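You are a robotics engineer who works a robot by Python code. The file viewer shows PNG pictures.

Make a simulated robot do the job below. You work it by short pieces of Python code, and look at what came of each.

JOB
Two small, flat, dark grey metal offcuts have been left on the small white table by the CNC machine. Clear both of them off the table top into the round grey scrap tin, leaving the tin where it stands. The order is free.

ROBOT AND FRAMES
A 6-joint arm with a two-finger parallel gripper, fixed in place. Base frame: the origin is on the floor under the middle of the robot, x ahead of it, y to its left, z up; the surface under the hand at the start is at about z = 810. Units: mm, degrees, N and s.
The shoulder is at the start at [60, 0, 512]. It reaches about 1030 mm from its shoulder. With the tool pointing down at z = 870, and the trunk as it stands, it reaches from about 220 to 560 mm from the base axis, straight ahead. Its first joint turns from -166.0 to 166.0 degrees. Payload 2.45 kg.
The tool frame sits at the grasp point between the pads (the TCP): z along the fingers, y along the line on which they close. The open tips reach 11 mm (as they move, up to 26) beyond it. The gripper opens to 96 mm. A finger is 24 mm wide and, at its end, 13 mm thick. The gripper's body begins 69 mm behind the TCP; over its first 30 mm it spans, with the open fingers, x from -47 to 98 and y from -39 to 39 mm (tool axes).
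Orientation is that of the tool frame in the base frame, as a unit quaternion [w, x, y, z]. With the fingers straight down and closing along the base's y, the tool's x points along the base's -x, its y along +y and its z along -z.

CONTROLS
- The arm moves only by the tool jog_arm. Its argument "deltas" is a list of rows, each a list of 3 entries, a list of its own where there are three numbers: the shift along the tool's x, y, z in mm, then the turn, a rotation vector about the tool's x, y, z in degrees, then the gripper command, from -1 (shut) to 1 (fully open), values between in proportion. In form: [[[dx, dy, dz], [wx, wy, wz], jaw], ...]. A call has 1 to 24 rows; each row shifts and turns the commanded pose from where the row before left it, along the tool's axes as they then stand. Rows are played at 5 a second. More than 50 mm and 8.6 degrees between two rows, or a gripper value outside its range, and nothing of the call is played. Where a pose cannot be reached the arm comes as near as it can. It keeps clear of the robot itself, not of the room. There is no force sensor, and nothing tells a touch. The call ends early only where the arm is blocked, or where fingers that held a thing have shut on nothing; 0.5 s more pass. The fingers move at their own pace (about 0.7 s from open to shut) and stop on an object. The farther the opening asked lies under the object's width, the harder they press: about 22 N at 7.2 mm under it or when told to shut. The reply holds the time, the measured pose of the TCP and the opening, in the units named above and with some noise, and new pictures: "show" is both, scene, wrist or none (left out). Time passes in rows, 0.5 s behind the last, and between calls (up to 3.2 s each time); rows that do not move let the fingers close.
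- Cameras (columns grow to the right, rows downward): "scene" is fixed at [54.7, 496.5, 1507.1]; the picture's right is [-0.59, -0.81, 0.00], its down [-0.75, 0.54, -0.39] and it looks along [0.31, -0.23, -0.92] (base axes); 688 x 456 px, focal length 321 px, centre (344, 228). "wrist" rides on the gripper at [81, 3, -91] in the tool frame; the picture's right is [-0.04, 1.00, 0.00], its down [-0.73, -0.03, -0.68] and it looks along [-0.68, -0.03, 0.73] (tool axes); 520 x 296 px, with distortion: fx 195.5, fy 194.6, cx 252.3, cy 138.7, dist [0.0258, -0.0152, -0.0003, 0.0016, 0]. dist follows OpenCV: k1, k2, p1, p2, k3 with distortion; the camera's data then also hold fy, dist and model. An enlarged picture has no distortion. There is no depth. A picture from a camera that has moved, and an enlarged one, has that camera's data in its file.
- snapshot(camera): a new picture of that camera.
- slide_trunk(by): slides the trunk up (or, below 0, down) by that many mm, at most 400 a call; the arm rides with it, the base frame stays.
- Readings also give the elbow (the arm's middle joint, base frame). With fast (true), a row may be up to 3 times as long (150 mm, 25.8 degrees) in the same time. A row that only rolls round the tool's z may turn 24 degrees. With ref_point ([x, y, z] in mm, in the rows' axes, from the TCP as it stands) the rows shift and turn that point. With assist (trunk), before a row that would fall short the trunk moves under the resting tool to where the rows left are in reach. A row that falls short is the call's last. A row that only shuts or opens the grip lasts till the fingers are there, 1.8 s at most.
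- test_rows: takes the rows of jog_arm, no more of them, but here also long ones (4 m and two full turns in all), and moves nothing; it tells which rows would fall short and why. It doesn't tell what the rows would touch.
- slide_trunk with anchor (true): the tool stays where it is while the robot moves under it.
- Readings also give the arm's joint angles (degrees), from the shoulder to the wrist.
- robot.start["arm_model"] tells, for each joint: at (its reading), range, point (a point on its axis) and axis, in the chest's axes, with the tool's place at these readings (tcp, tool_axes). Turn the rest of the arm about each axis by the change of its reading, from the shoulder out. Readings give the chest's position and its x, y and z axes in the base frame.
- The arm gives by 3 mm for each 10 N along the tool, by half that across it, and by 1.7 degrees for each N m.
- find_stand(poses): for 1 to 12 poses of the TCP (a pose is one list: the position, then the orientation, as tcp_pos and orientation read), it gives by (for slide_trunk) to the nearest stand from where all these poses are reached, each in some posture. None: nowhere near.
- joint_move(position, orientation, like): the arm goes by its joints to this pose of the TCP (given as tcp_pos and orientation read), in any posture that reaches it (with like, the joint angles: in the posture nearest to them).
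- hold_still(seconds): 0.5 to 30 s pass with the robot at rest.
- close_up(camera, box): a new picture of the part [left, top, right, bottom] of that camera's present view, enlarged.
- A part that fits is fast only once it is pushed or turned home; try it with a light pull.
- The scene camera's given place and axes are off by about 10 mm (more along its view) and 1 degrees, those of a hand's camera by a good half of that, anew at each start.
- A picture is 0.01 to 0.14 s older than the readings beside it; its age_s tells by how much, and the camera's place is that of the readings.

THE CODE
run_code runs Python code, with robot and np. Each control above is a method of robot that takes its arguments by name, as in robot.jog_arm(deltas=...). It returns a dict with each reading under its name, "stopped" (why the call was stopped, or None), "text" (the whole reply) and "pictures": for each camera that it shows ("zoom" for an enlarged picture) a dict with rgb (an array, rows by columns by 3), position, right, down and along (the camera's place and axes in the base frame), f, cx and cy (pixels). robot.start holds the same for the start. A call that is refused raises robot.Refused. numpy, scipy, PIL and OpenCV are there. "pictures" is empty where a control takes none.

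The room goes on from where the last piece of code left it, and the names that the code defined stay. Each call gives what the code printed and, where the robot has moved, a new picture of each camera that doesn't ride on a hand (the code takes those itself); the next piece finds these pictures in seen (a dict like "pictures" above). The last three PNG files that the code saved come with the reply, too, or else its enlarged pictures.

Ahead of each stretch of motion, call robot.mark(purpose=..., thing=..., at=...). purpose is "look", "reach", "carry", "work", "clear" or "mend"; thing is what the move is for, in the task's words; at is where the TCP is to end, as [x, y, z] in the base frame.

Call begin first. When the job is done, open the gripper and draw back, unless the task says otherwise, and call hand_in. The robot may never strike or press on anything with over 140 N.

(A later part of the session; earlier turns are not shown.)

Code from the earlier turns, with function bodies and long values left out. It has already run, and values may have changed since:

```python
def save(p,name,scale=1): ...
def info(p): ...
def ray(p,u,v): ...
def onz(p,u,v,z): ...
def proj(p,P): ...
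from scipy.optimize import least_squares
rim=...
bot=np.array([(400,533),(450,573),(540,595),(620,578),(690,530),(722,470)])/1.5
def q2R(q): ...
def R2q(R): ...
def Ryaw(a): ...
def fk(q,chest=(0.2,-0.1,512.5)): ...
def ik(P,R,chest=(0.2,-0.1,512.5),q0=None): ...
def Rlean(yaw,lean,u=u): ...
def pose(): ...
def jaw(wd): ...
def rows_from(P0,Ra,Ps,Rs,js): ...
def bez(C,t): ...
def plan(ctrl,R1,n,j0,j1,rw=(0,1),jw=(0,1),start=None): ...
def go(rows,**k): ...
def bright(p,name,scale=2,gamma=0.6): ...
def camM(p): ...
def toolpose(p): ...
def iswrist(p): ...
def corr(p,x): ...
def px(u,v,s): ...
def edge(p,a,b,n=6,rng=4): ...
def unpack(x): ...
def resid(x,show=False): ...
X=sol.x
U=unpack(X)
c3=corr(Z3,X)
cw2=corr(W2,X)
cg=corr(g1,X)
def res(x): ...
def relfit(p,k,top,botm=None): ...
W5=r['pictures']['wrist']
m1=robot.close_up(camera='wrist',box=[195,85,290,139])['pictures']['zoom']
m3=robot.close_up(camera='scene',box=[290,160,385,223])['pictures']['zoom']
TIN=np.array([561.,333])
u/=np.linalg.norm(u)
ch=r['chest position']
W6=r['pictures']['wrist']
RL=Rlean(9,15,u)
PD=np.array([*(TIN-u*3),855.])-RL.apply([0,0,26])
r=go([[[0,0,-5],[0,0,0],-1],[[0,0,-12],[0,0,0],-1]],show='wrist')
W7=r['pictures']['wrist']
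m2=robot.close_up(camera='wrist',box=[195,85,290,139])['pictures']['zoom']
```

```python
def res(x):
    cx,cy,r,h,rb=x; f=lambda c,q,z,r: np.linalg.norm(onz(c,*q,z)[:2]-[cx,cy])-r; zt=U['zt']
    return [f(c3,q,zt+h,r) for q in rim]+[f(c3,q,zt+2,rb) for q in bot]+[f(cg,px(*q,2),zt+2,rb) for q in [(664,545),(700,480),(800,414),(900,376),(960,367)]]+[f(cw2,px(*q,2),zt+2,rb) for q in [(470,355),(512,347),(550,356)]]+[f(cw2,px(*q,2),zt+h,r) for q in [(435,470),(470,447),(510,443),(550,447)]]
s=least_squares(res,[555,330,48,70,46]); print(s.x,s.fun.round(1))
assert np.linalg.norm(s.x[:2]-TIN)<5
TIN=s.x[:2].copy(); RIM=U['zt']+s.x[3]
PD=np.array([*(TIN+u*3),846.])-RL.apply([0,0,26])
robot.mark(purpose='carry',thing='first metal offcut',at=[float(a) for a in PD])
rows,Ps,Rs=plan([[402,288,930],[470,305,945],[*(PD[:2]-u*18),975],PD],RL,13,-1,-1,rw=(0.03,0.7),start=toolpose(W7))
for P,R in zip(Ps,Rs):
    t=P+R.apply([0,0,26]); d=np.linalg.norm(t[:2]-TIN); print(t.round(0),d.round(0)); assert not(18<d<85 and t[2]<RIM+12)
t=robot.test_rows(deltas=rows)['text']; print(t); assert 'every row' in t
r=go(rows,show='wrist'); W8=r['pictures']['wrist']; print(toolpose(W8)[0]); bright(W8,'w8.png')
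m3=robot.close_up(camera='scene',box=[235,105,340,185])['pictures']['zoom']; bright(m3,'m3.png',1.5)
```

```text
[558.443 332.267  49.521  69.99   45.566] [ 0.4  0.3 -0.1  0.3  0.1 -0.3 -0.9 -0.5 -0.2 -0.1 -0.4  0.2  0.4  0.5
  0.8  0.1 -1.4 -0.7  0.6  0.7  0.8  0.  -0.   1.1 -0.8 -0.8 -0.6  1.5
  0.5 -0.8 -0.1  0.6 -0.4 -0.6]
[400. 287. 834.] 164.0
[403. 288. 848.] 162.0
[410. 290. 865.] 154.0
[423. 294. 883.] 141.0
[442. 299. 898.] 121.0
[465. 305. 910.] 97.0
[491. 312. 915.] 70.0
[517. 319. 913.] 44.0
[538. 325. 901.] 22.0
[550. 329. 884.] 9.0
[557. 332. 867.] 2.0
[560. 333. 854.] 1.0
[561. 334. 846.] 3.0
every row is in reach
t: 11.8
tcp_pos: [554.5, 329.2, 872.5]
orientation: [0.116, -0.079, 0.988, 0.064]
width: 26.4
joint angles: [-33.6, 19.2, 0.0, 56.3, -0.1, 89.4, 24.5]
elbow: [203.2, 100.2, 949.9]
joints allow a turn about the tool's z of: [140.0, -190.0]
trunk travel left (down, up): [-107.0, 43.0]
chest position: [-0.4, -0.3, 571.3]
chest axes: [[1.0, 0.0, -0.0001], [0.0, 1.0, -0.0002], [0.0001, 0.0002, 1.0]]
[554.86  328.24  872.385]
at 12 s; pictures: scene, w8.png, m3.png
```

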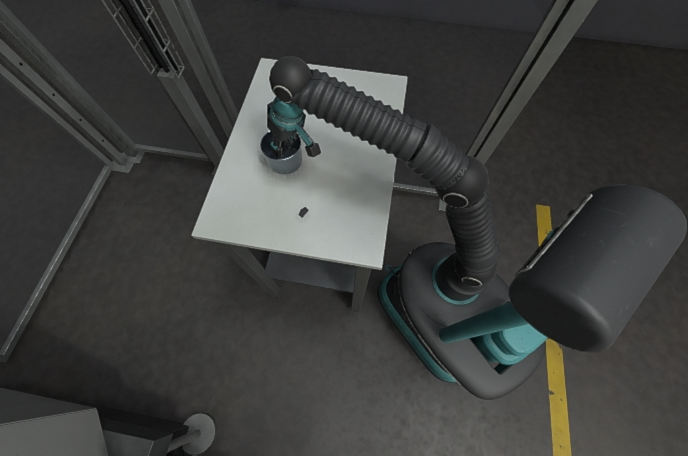

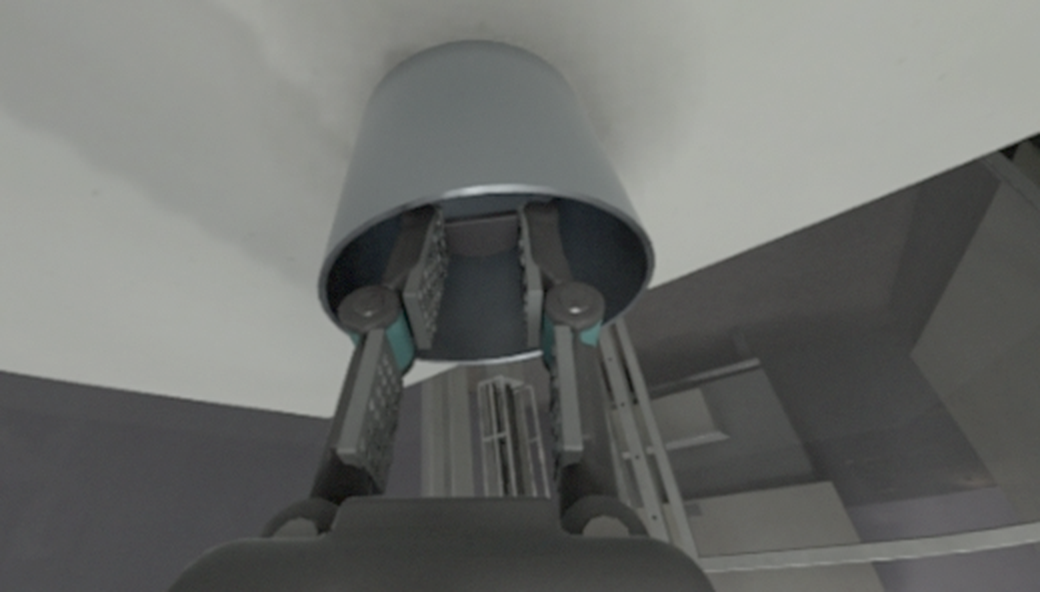

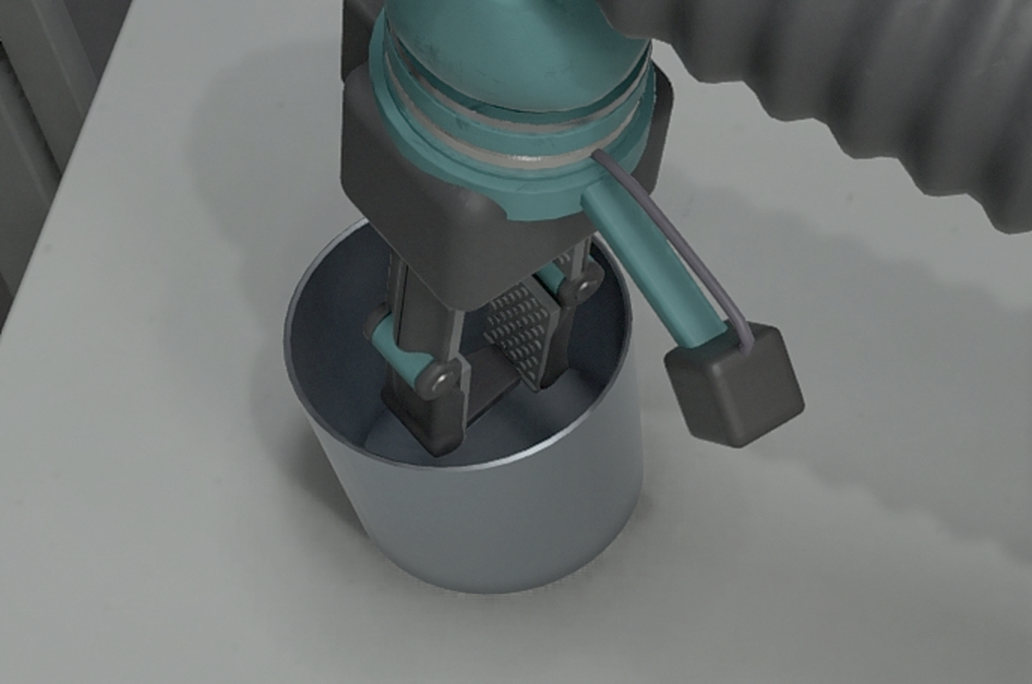

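```python
cB=U['B'][:4].mean(0)+[0.8,0.15]
st=(PD+[0,0,0.8],RL)
rows,Ps,Rs=plan([[*(PD[:2]-u*18),975],[470,358,945],[*(cB+[2,-1]),930],[*cB,847]],Ryaw(11),13,jaw(38),jaw(42),rw=(0.3,0.92),jw=(0.4,0.45),start=st)
for P,R in zip(Ps,Rs):
    t=P+R.apply([0,0,26]); d=np.linalg.norm(t[:2]-TIN); print(t.round(0),d.round(0),ik(P,R,ch)[0].round(0)); assert not(12<d<88 and t[2]<RIM+10)
t=robot.test_rows(deltas=rows)['text']; print(t); assert 'every row' in t
robot.mark(purpose='clear',thing='first metal offcut',at=[float(a) for a in PD])
r=go([[[0,0,0],[0,0,0],jaw(38)]])
m3=robot.close_up(camera='scene',box=[235,105,340,185])['pictures']['zoom']; bright(m3,'m3.png',1.5)
assert r['width']>35
robot.mark(purpose='reach',thing='second metal offcut',at=[float(cB[0]),float(cB[1]),835])
r=go(rows,show='wrist'); W9=r['pictures']['wrist']; print(toolpose(W9)[0])
p1=robot.close_up(camera='wrist',box=[195,85,290,139])['pictures']['zoom']; bright(p1,'p1.png')
p3=robot.close_up(camera='scene',box=[235,115,380,230])['pictures']['zoom']; bright(p3,'p3.png',1.5)
print([(proj(corr(p1,X),[*q,U['zt']+U['th']])*2+.5).round(0) for q in U['B']])
```

```text
[560. 333. 855.] 2.0 [-34.  20.   0.  54.  -0.  91.  25.]
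[556. 333. 868.] 2.0 [-34.  20.   0.  51.  -0.  94.  25.]
[549. 333. 886.] 9.0 [-34.  21.   0.  47.  -0.  97.  25.]
[536. 336. 903.] 23.0 [-35.  21.   0.  44.  -0. 100.  26.]
[514. 342. 914.] 45.0 [-37.  21.   0.  43.  -1. 103.  28.]
[489. 350. 915.] 72.0 [-40.  20.   0.  43.  -1. 106.  30.]
[463. 359. 908.] 99.0 [-42.  19.   0.  46.  -1. 107.  32.]
[440. 366. 896.] 123.0 [-44.  17.   0.  50.  -1. 107.  34.]
[421. 371. 879.] 142.0 [-46.  16.   0.  54.  -1. 106.  35.]
[409. 374. 861.] 155.0 [-47.  15.   0.  59.  -0. 104.  36.]
[403. 375. 843.] 162.0 [-48.  15.   0.  62.  -0. 103.  37.]
[401. 376. 829.] 164.0 [-48.  14.   0.  65.   0. 101.  37.]
[400. 376. 821.] 164.0 [-48.  13.   0.  67.   0.  99.  37.]
every row is in reach
t: 12.5
tcp_pos: [554.6, 329.2, 872.8]
orientation: [0.116, -0.079, 0.988, 0.064]
width: 37.7
joint angles: [-33.7, 19.3, 0.0, 56.2, -0.1, 89.4, 24.5]
elbow: [204.5, 96.7, 952.6]
joints allow a turn about the tool's z of: [140.0, -190.0]
trunk travel left (down, up): [-107.0, 43.0]
chest position: [-0.4, -0.3, 571.3]
chest axes: [[1.0, 0.0, -0.0001], [0.0, 1.0, -0.0002], [0.0001, 0.0002, 1.0]]
t: 15.5
tcp_pos: [401.9, 375.4, 846.4]
orientation: [0.001, -0.096, 0.995, 0.001]
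width: 41.9
joint angles: [-47.8, 13.2, 0.0, 67.7, -0.1, 99.1, 36.7]
elbow: [147.0, 98.5, 967.4]
joints allow a turn about the tool's z of: [130.0, -210.0]
trunk travel left (down, up): [-107.0, 43.0]
chest position: [-0.4, -0.3, 571.3]
chest axes: [[1.0, 0.0, -0.0001], [0.0, 1.0, -0.0002], [0.0001, 0.0002, 1.0]]
[400.794 375.334 845.825]
[array([345., 344.]), array([330., 191.]), array([708., 142.]), array([716., 297.]), array([536., 366.])]
at 16 s; pictures: scene, m3.png, p1.png, p3.png
```

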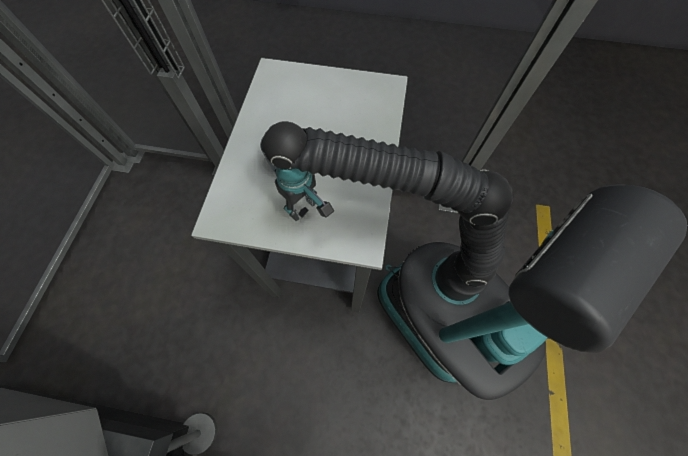

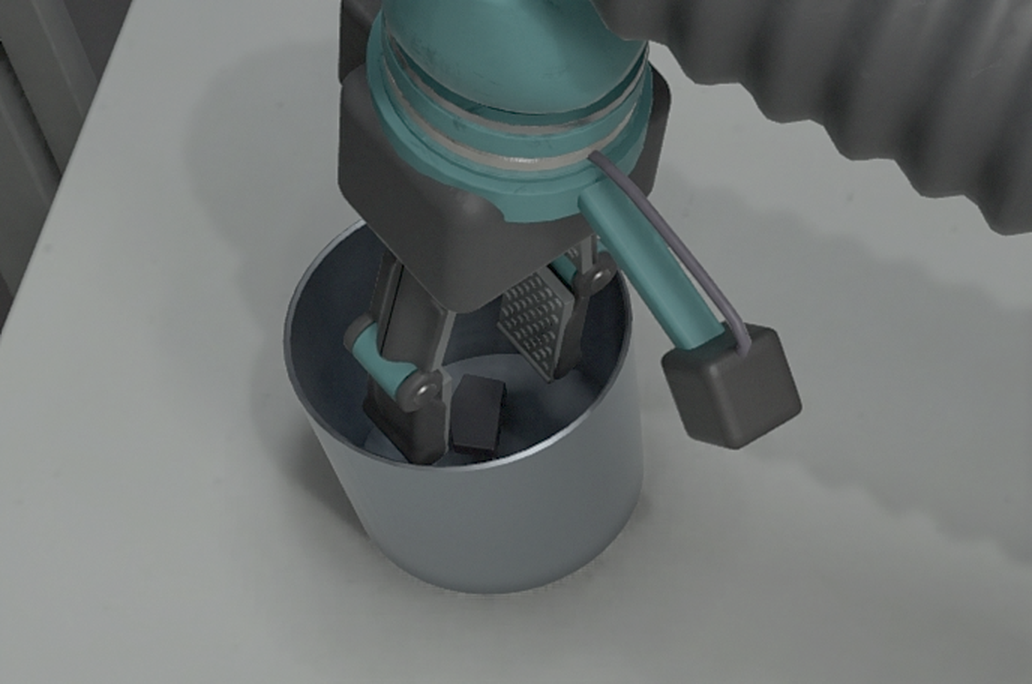

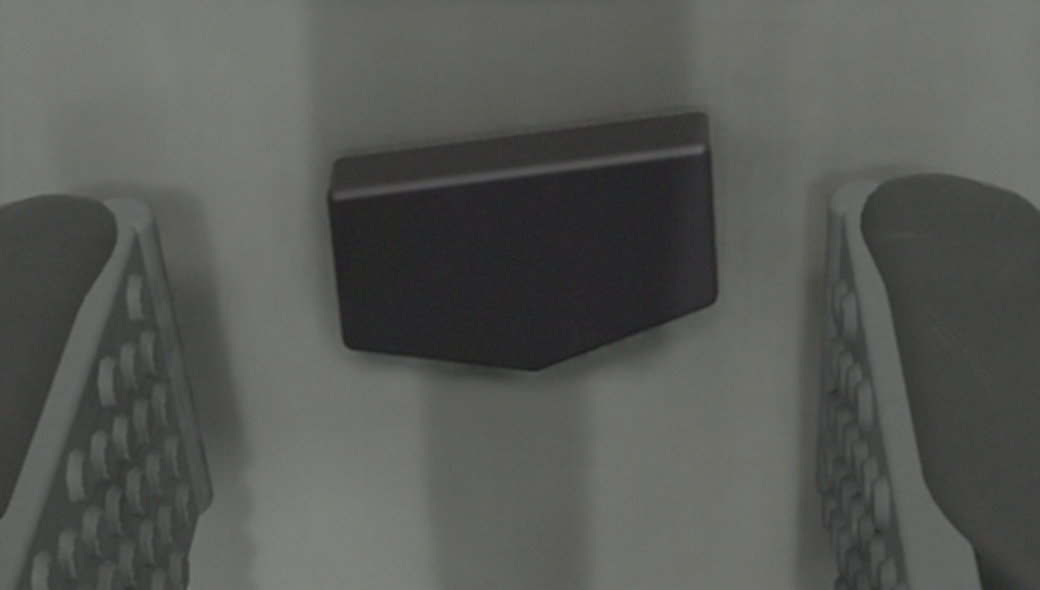

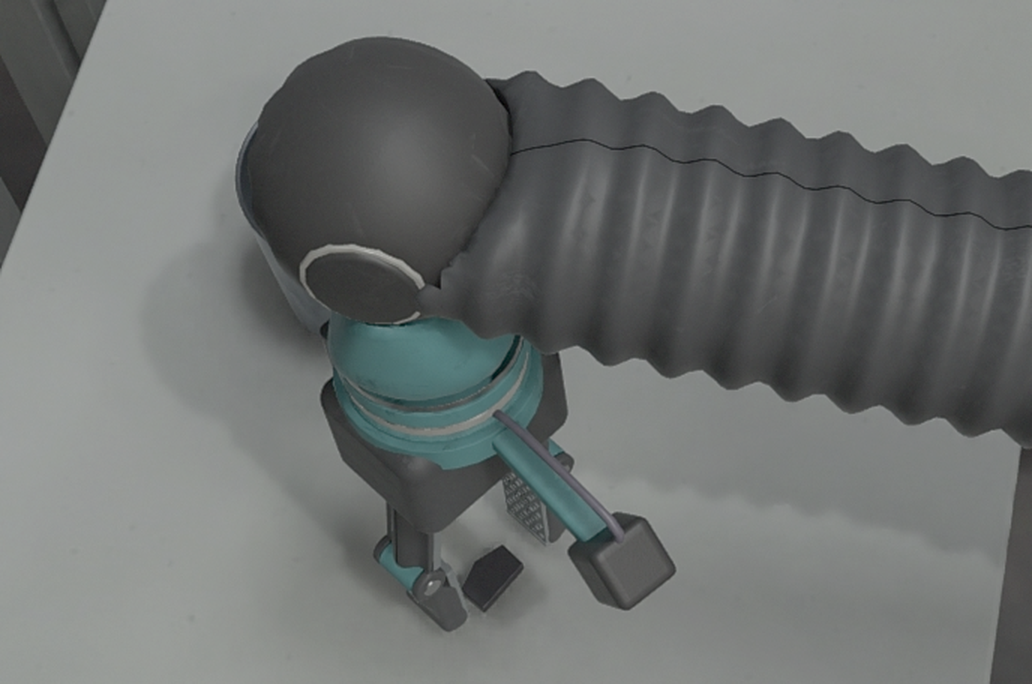

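```python
now=relfit(p1,'B',[(343,349),(328,199),(710,148),(719,303),(535,372)],[(334,158),(708,111)]); print(now)
held=relfit(m2,'A',[(312,456),(294,305),(699,255),(707,411),(514,479)],[(301,260),(696,212)]); print(held)
zg=float(np.clip(held[0][2]+0.7,834.3,835.1))
rows,Ps,Rs=plan([[*cB,zg]],Ryaw(11),3,jaw(42),jaw(42),start=(now[0],Ryaw(11)))
r=go(rows+[[[0,0,0],[0,0,0],-1]],show='wrist'); W10=r['pictures']['wrist']; print(toolpose(W10)[0])
p2=robot.close_up(camera='wrist',box=[195,85,290,139])['pictures']['zoom']; bright(p2,'p2.png')
```

```text
(array([401.106, 375.347, 844.611]), array([ 0.312,  0.012, -1.214]), np.float64(0.9879498548691004))
(array([399.63 , 286.996, 834.305]), array([ -0.037,  -0.133, -17.97 ]), np.float64(0.8563863382714487))
t: 17.3
tcp_pos: [400.0, 376.6, 837.1]
orientation: [0.001, -0.096, 0.995, 0.0]
width: 26.6
joint angles: [-48.0, 12.9, 0.0, 69.6, -0.1, 97.5, 36.9]
elbow: [149.6, 99.1, 968.1]
joints allow a turn about the tool's z of: [130.0, -210.0]
trunk travel left (down, up): [-107.0, 43.0]
chest position: [-0.4, -0.3, 571.3]
chest axes: [[1.0, 0.0, 0.0], [0.0, 1.0, -0.0002], [0.0, 0.0002, 1.0]]
[398.948 375.802 836.133]
at 17 s; pictures: scene, p2.png
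```

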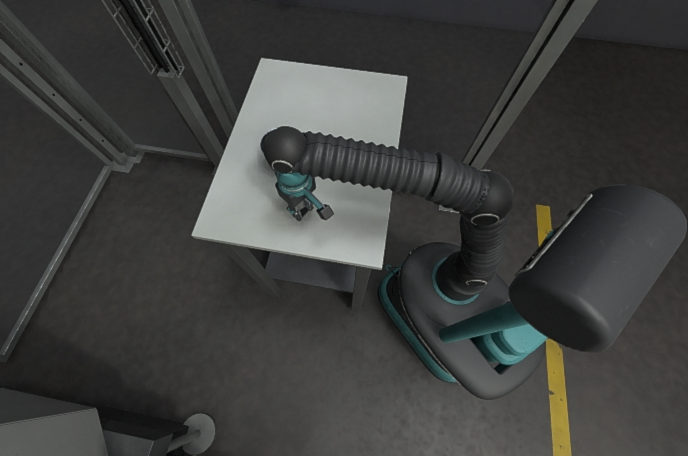

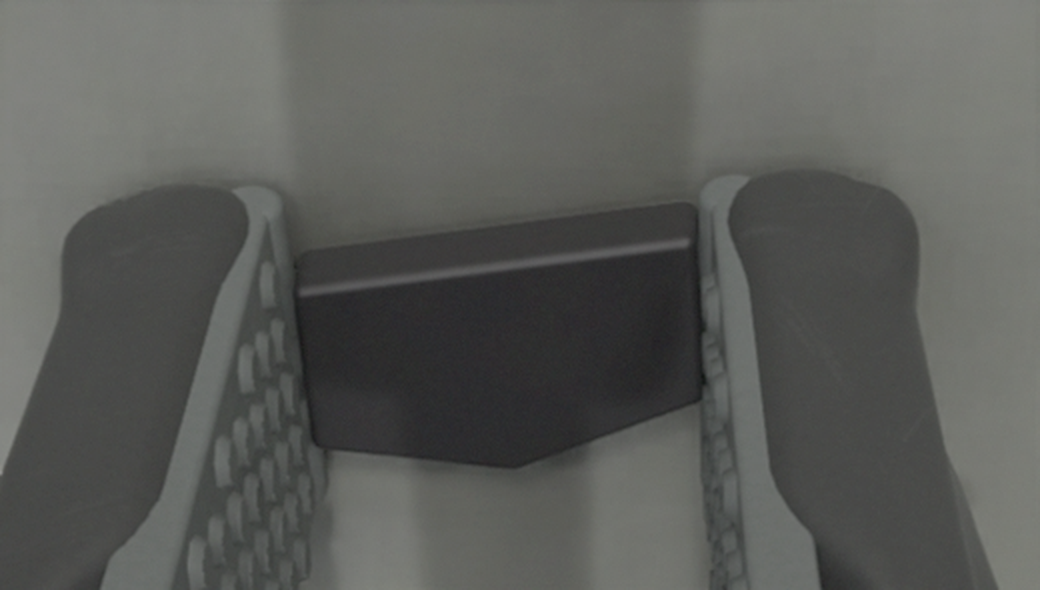

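```python
RL2=Rlean(11,15,u); PD=np.array([*(TIN+u*3),846.])-RL2.apply([0,0,26])
robot.mark(purpose='carry',thing='second metal offcut',at=[float(a) for a in PD])
rows,Ps,Rs=plan([[*cB,935],[470,358,945],[*(PD[:2]-u*18),975],PD],RL2,14,-1,-1,rw=(0.08,0.7),start=(np.array([*cB,835.5]),Ryaw(11)))
for P,R in zip(Ps,Rs):
    t=P+R.apply([0,0,27]); d=np.linalg.norm(t[:2]-TIN); print(t.round(0),d.round(0)); assert not(18<d<85 and t[2]<RIM+12)
t=robot.test_rows(deltas=rows)['text']; print(t); assert 'every row' in t
r=go(rows,show='wrist'); W11=r['pictures']['wrist']; print(toolpose(W11)[0]); bright(W11,'w11.png')
m3=robot.close_up(camera='scene',box=[235,105,340,185])['pictures']['zoom']; bright(m3,'m3.png',1.5)
```

```text
[400. 376. 816.] 164.0
[401. 376. 829.] 163.0
[405. 375. 846.] 159.0
[414. 373. 866.] 150.0
[428. 370. 885.] 136.0
[448. 364. 900.] 115.0
[471. 357. 911.] 91.0
[496. 348. 915.] 64.0
[521. 341. 911.] 39.0
[539. 335. 899.] 19.0
[551. 333. 882.] 8.0
[557. 333. 865.] 2.0
[560. 333. 853.] 2.0
[561. 334. 845.] 3.0
every row is in reach
t: 20.6
tcp_pos: [554.3, 330.8, 872.4]
orientation: [0.113, -0.095, 0.987, 0.06]
width: 26.6
joint angles: [-33.7, 19.6, 0.0, 55.6, 0.0, 90.0, 22.7]
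elbow: [208.4, 96.8, 951.6]
joints allow a turn about the tool's z of: [150.0, -190.0]
trunk travel left (down, up): [-107.0, 43.0]
chest position: [-0.4, -0.3, 571.3]
chest axes: [[1.0, 0.0, -0.0001], [0.0, 1.0, -0.0002], [0.0001, 0.0002, 1.0]]
[554.748 330.315 872.284]
at 21 s; pictures: scene, w11.png, m3.png
```

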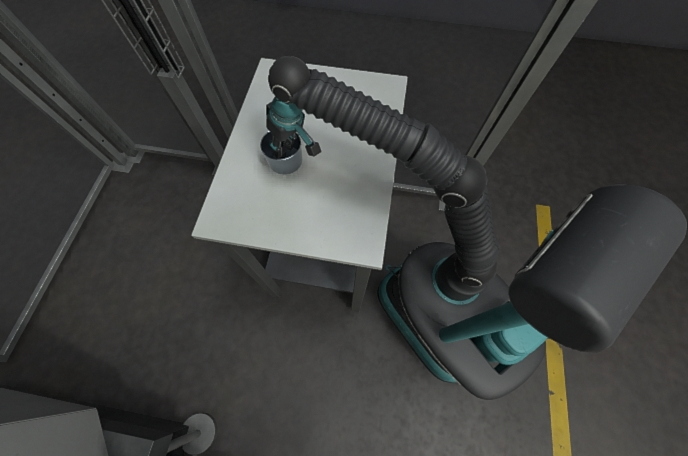

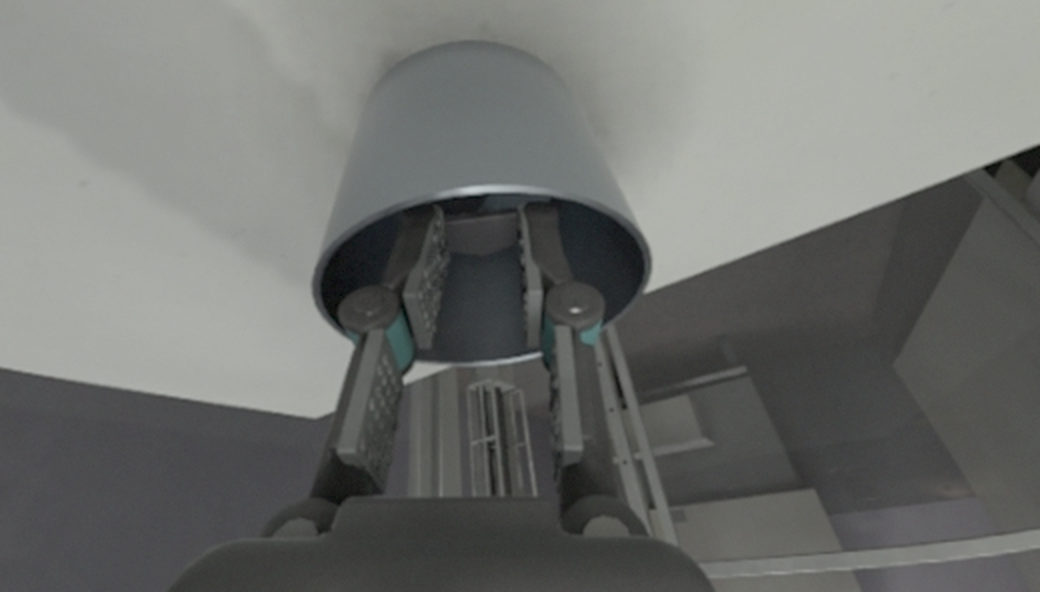

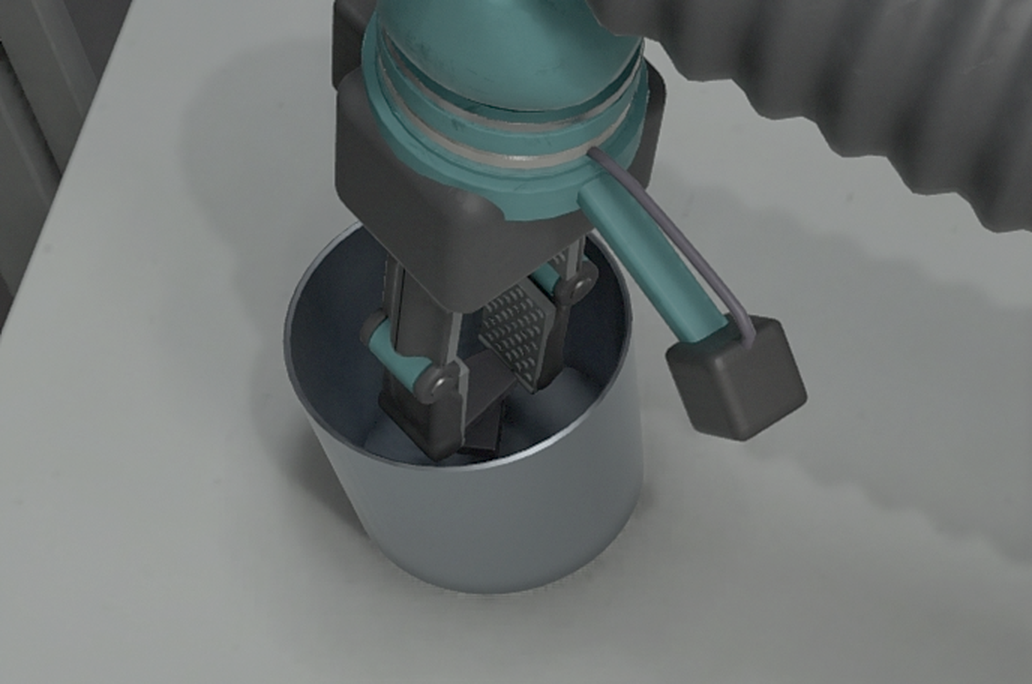

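```python
PE=np.array([505.,280,965])
rows,Ps,Rs=plan([[*(PD[:2]-u*18),950],PE],Rlean(11,18,u),8,jaw(38),1,jw=(0.55,0.95),start=(PD+[0,0,1],RL2))
for P,R,row in zip(Ps,Rs,rows):
    t=P+R.apply([0,0,26]); d=np.linalg.norm(t[:2]-TIN); print(t.round(0),d.round(0),round(row[2],2)); assert not((d>12 or row[2]>jaw(39)) and t[2]<RIM+10)
t=robot.test_rows(deltas=rows)['text']; print(t); assert 'every row' in t
robot.mark(purpose='clear',thing='second metal offcut',at=[float(a) for a in PE])
r=go([[[0,0,0],[0,0,0],jaw(38)]]+rows,show='wrist'); W12=r['pictures']['wrist']; bright(W12,'w12.png')
e1=robot.close_up(camera='scene',box=[250,118,315,183])['pictures']['zoom']; bright(e1,'e1.png',1.5)
c=proj(corr(W12,X),[*TIN,850]); e2=robot.close_up(camera='wrist',box=[int(c[0]-70),max(0,int(c[1]-40)),int(c[0]+70),int(c[1]+40)])['pictures']['zoom']; bright(e2,'e2.png')
```

```text
[559. 333. 855.] 1.0 -0.21
[556. 331. 868.] 3.0 -0.21
[551. 326. 886.] 9.0 -0.21
[544. 319. 904.] 19.0 -0.21
[535. 310. 920.] 32.0 0.15
[525. 299. 931.] 47.0 0.61
[517. 290. 938.] 60.0 0.96
[512. 284. 940.] 67.0 1.0
every row is in reach
t: 23.2
tcp_pos: [503.0, 281.1, 965.7]
orientation: [0.137, -0.094, 0.983, 0.075]
width: 96.1
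joint angles: [-32.0, 12.8, 0.0, 50.7, 0.6, 98.6, 21.3]
elbow: [169.4, 71.9, 970.4]
joints allow a turn about the tool's z of: [150.0, -190.0]
trunk travel left (down, up): [-107.0, 43.0]
chest position: [-0.4, -0.3, 571.3]
chest axes: [[1.0, 0.0, 0.0], [0.0, 1.0, -0.0002], [0.0, 0.0002, 1.0]]
at 23 s; pictures: scene, w12.png, e1.png, e2.png
```

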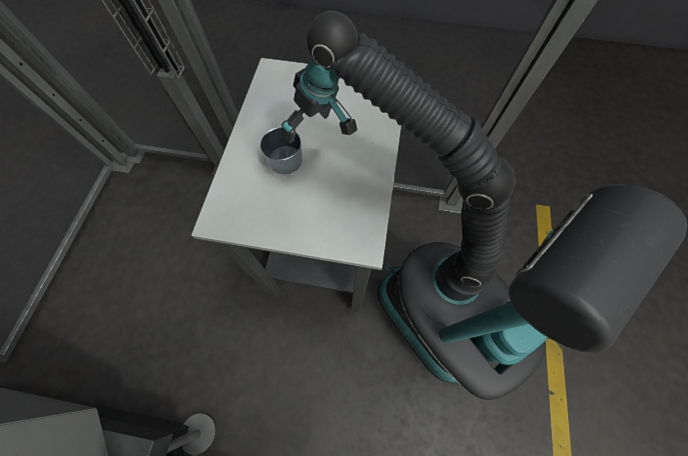

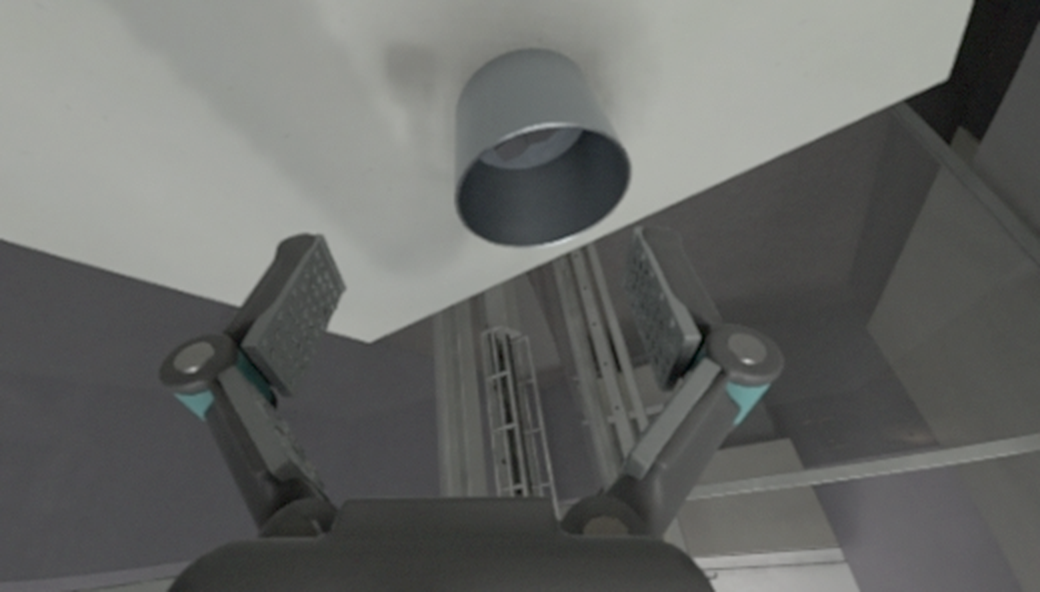

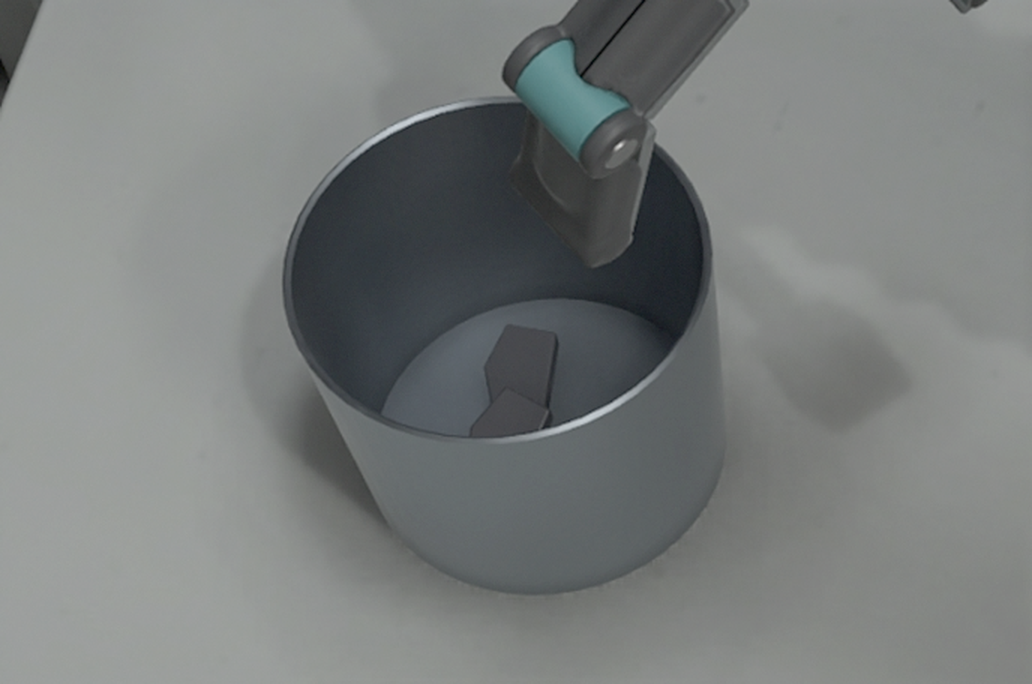

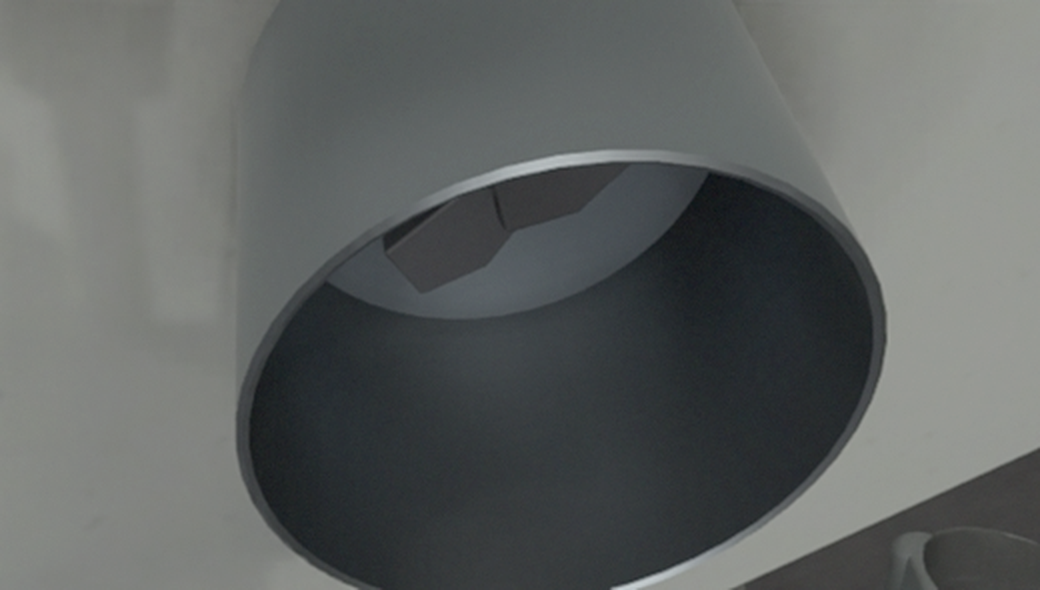

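Request:
hand_in()

```text
Handed in.
```

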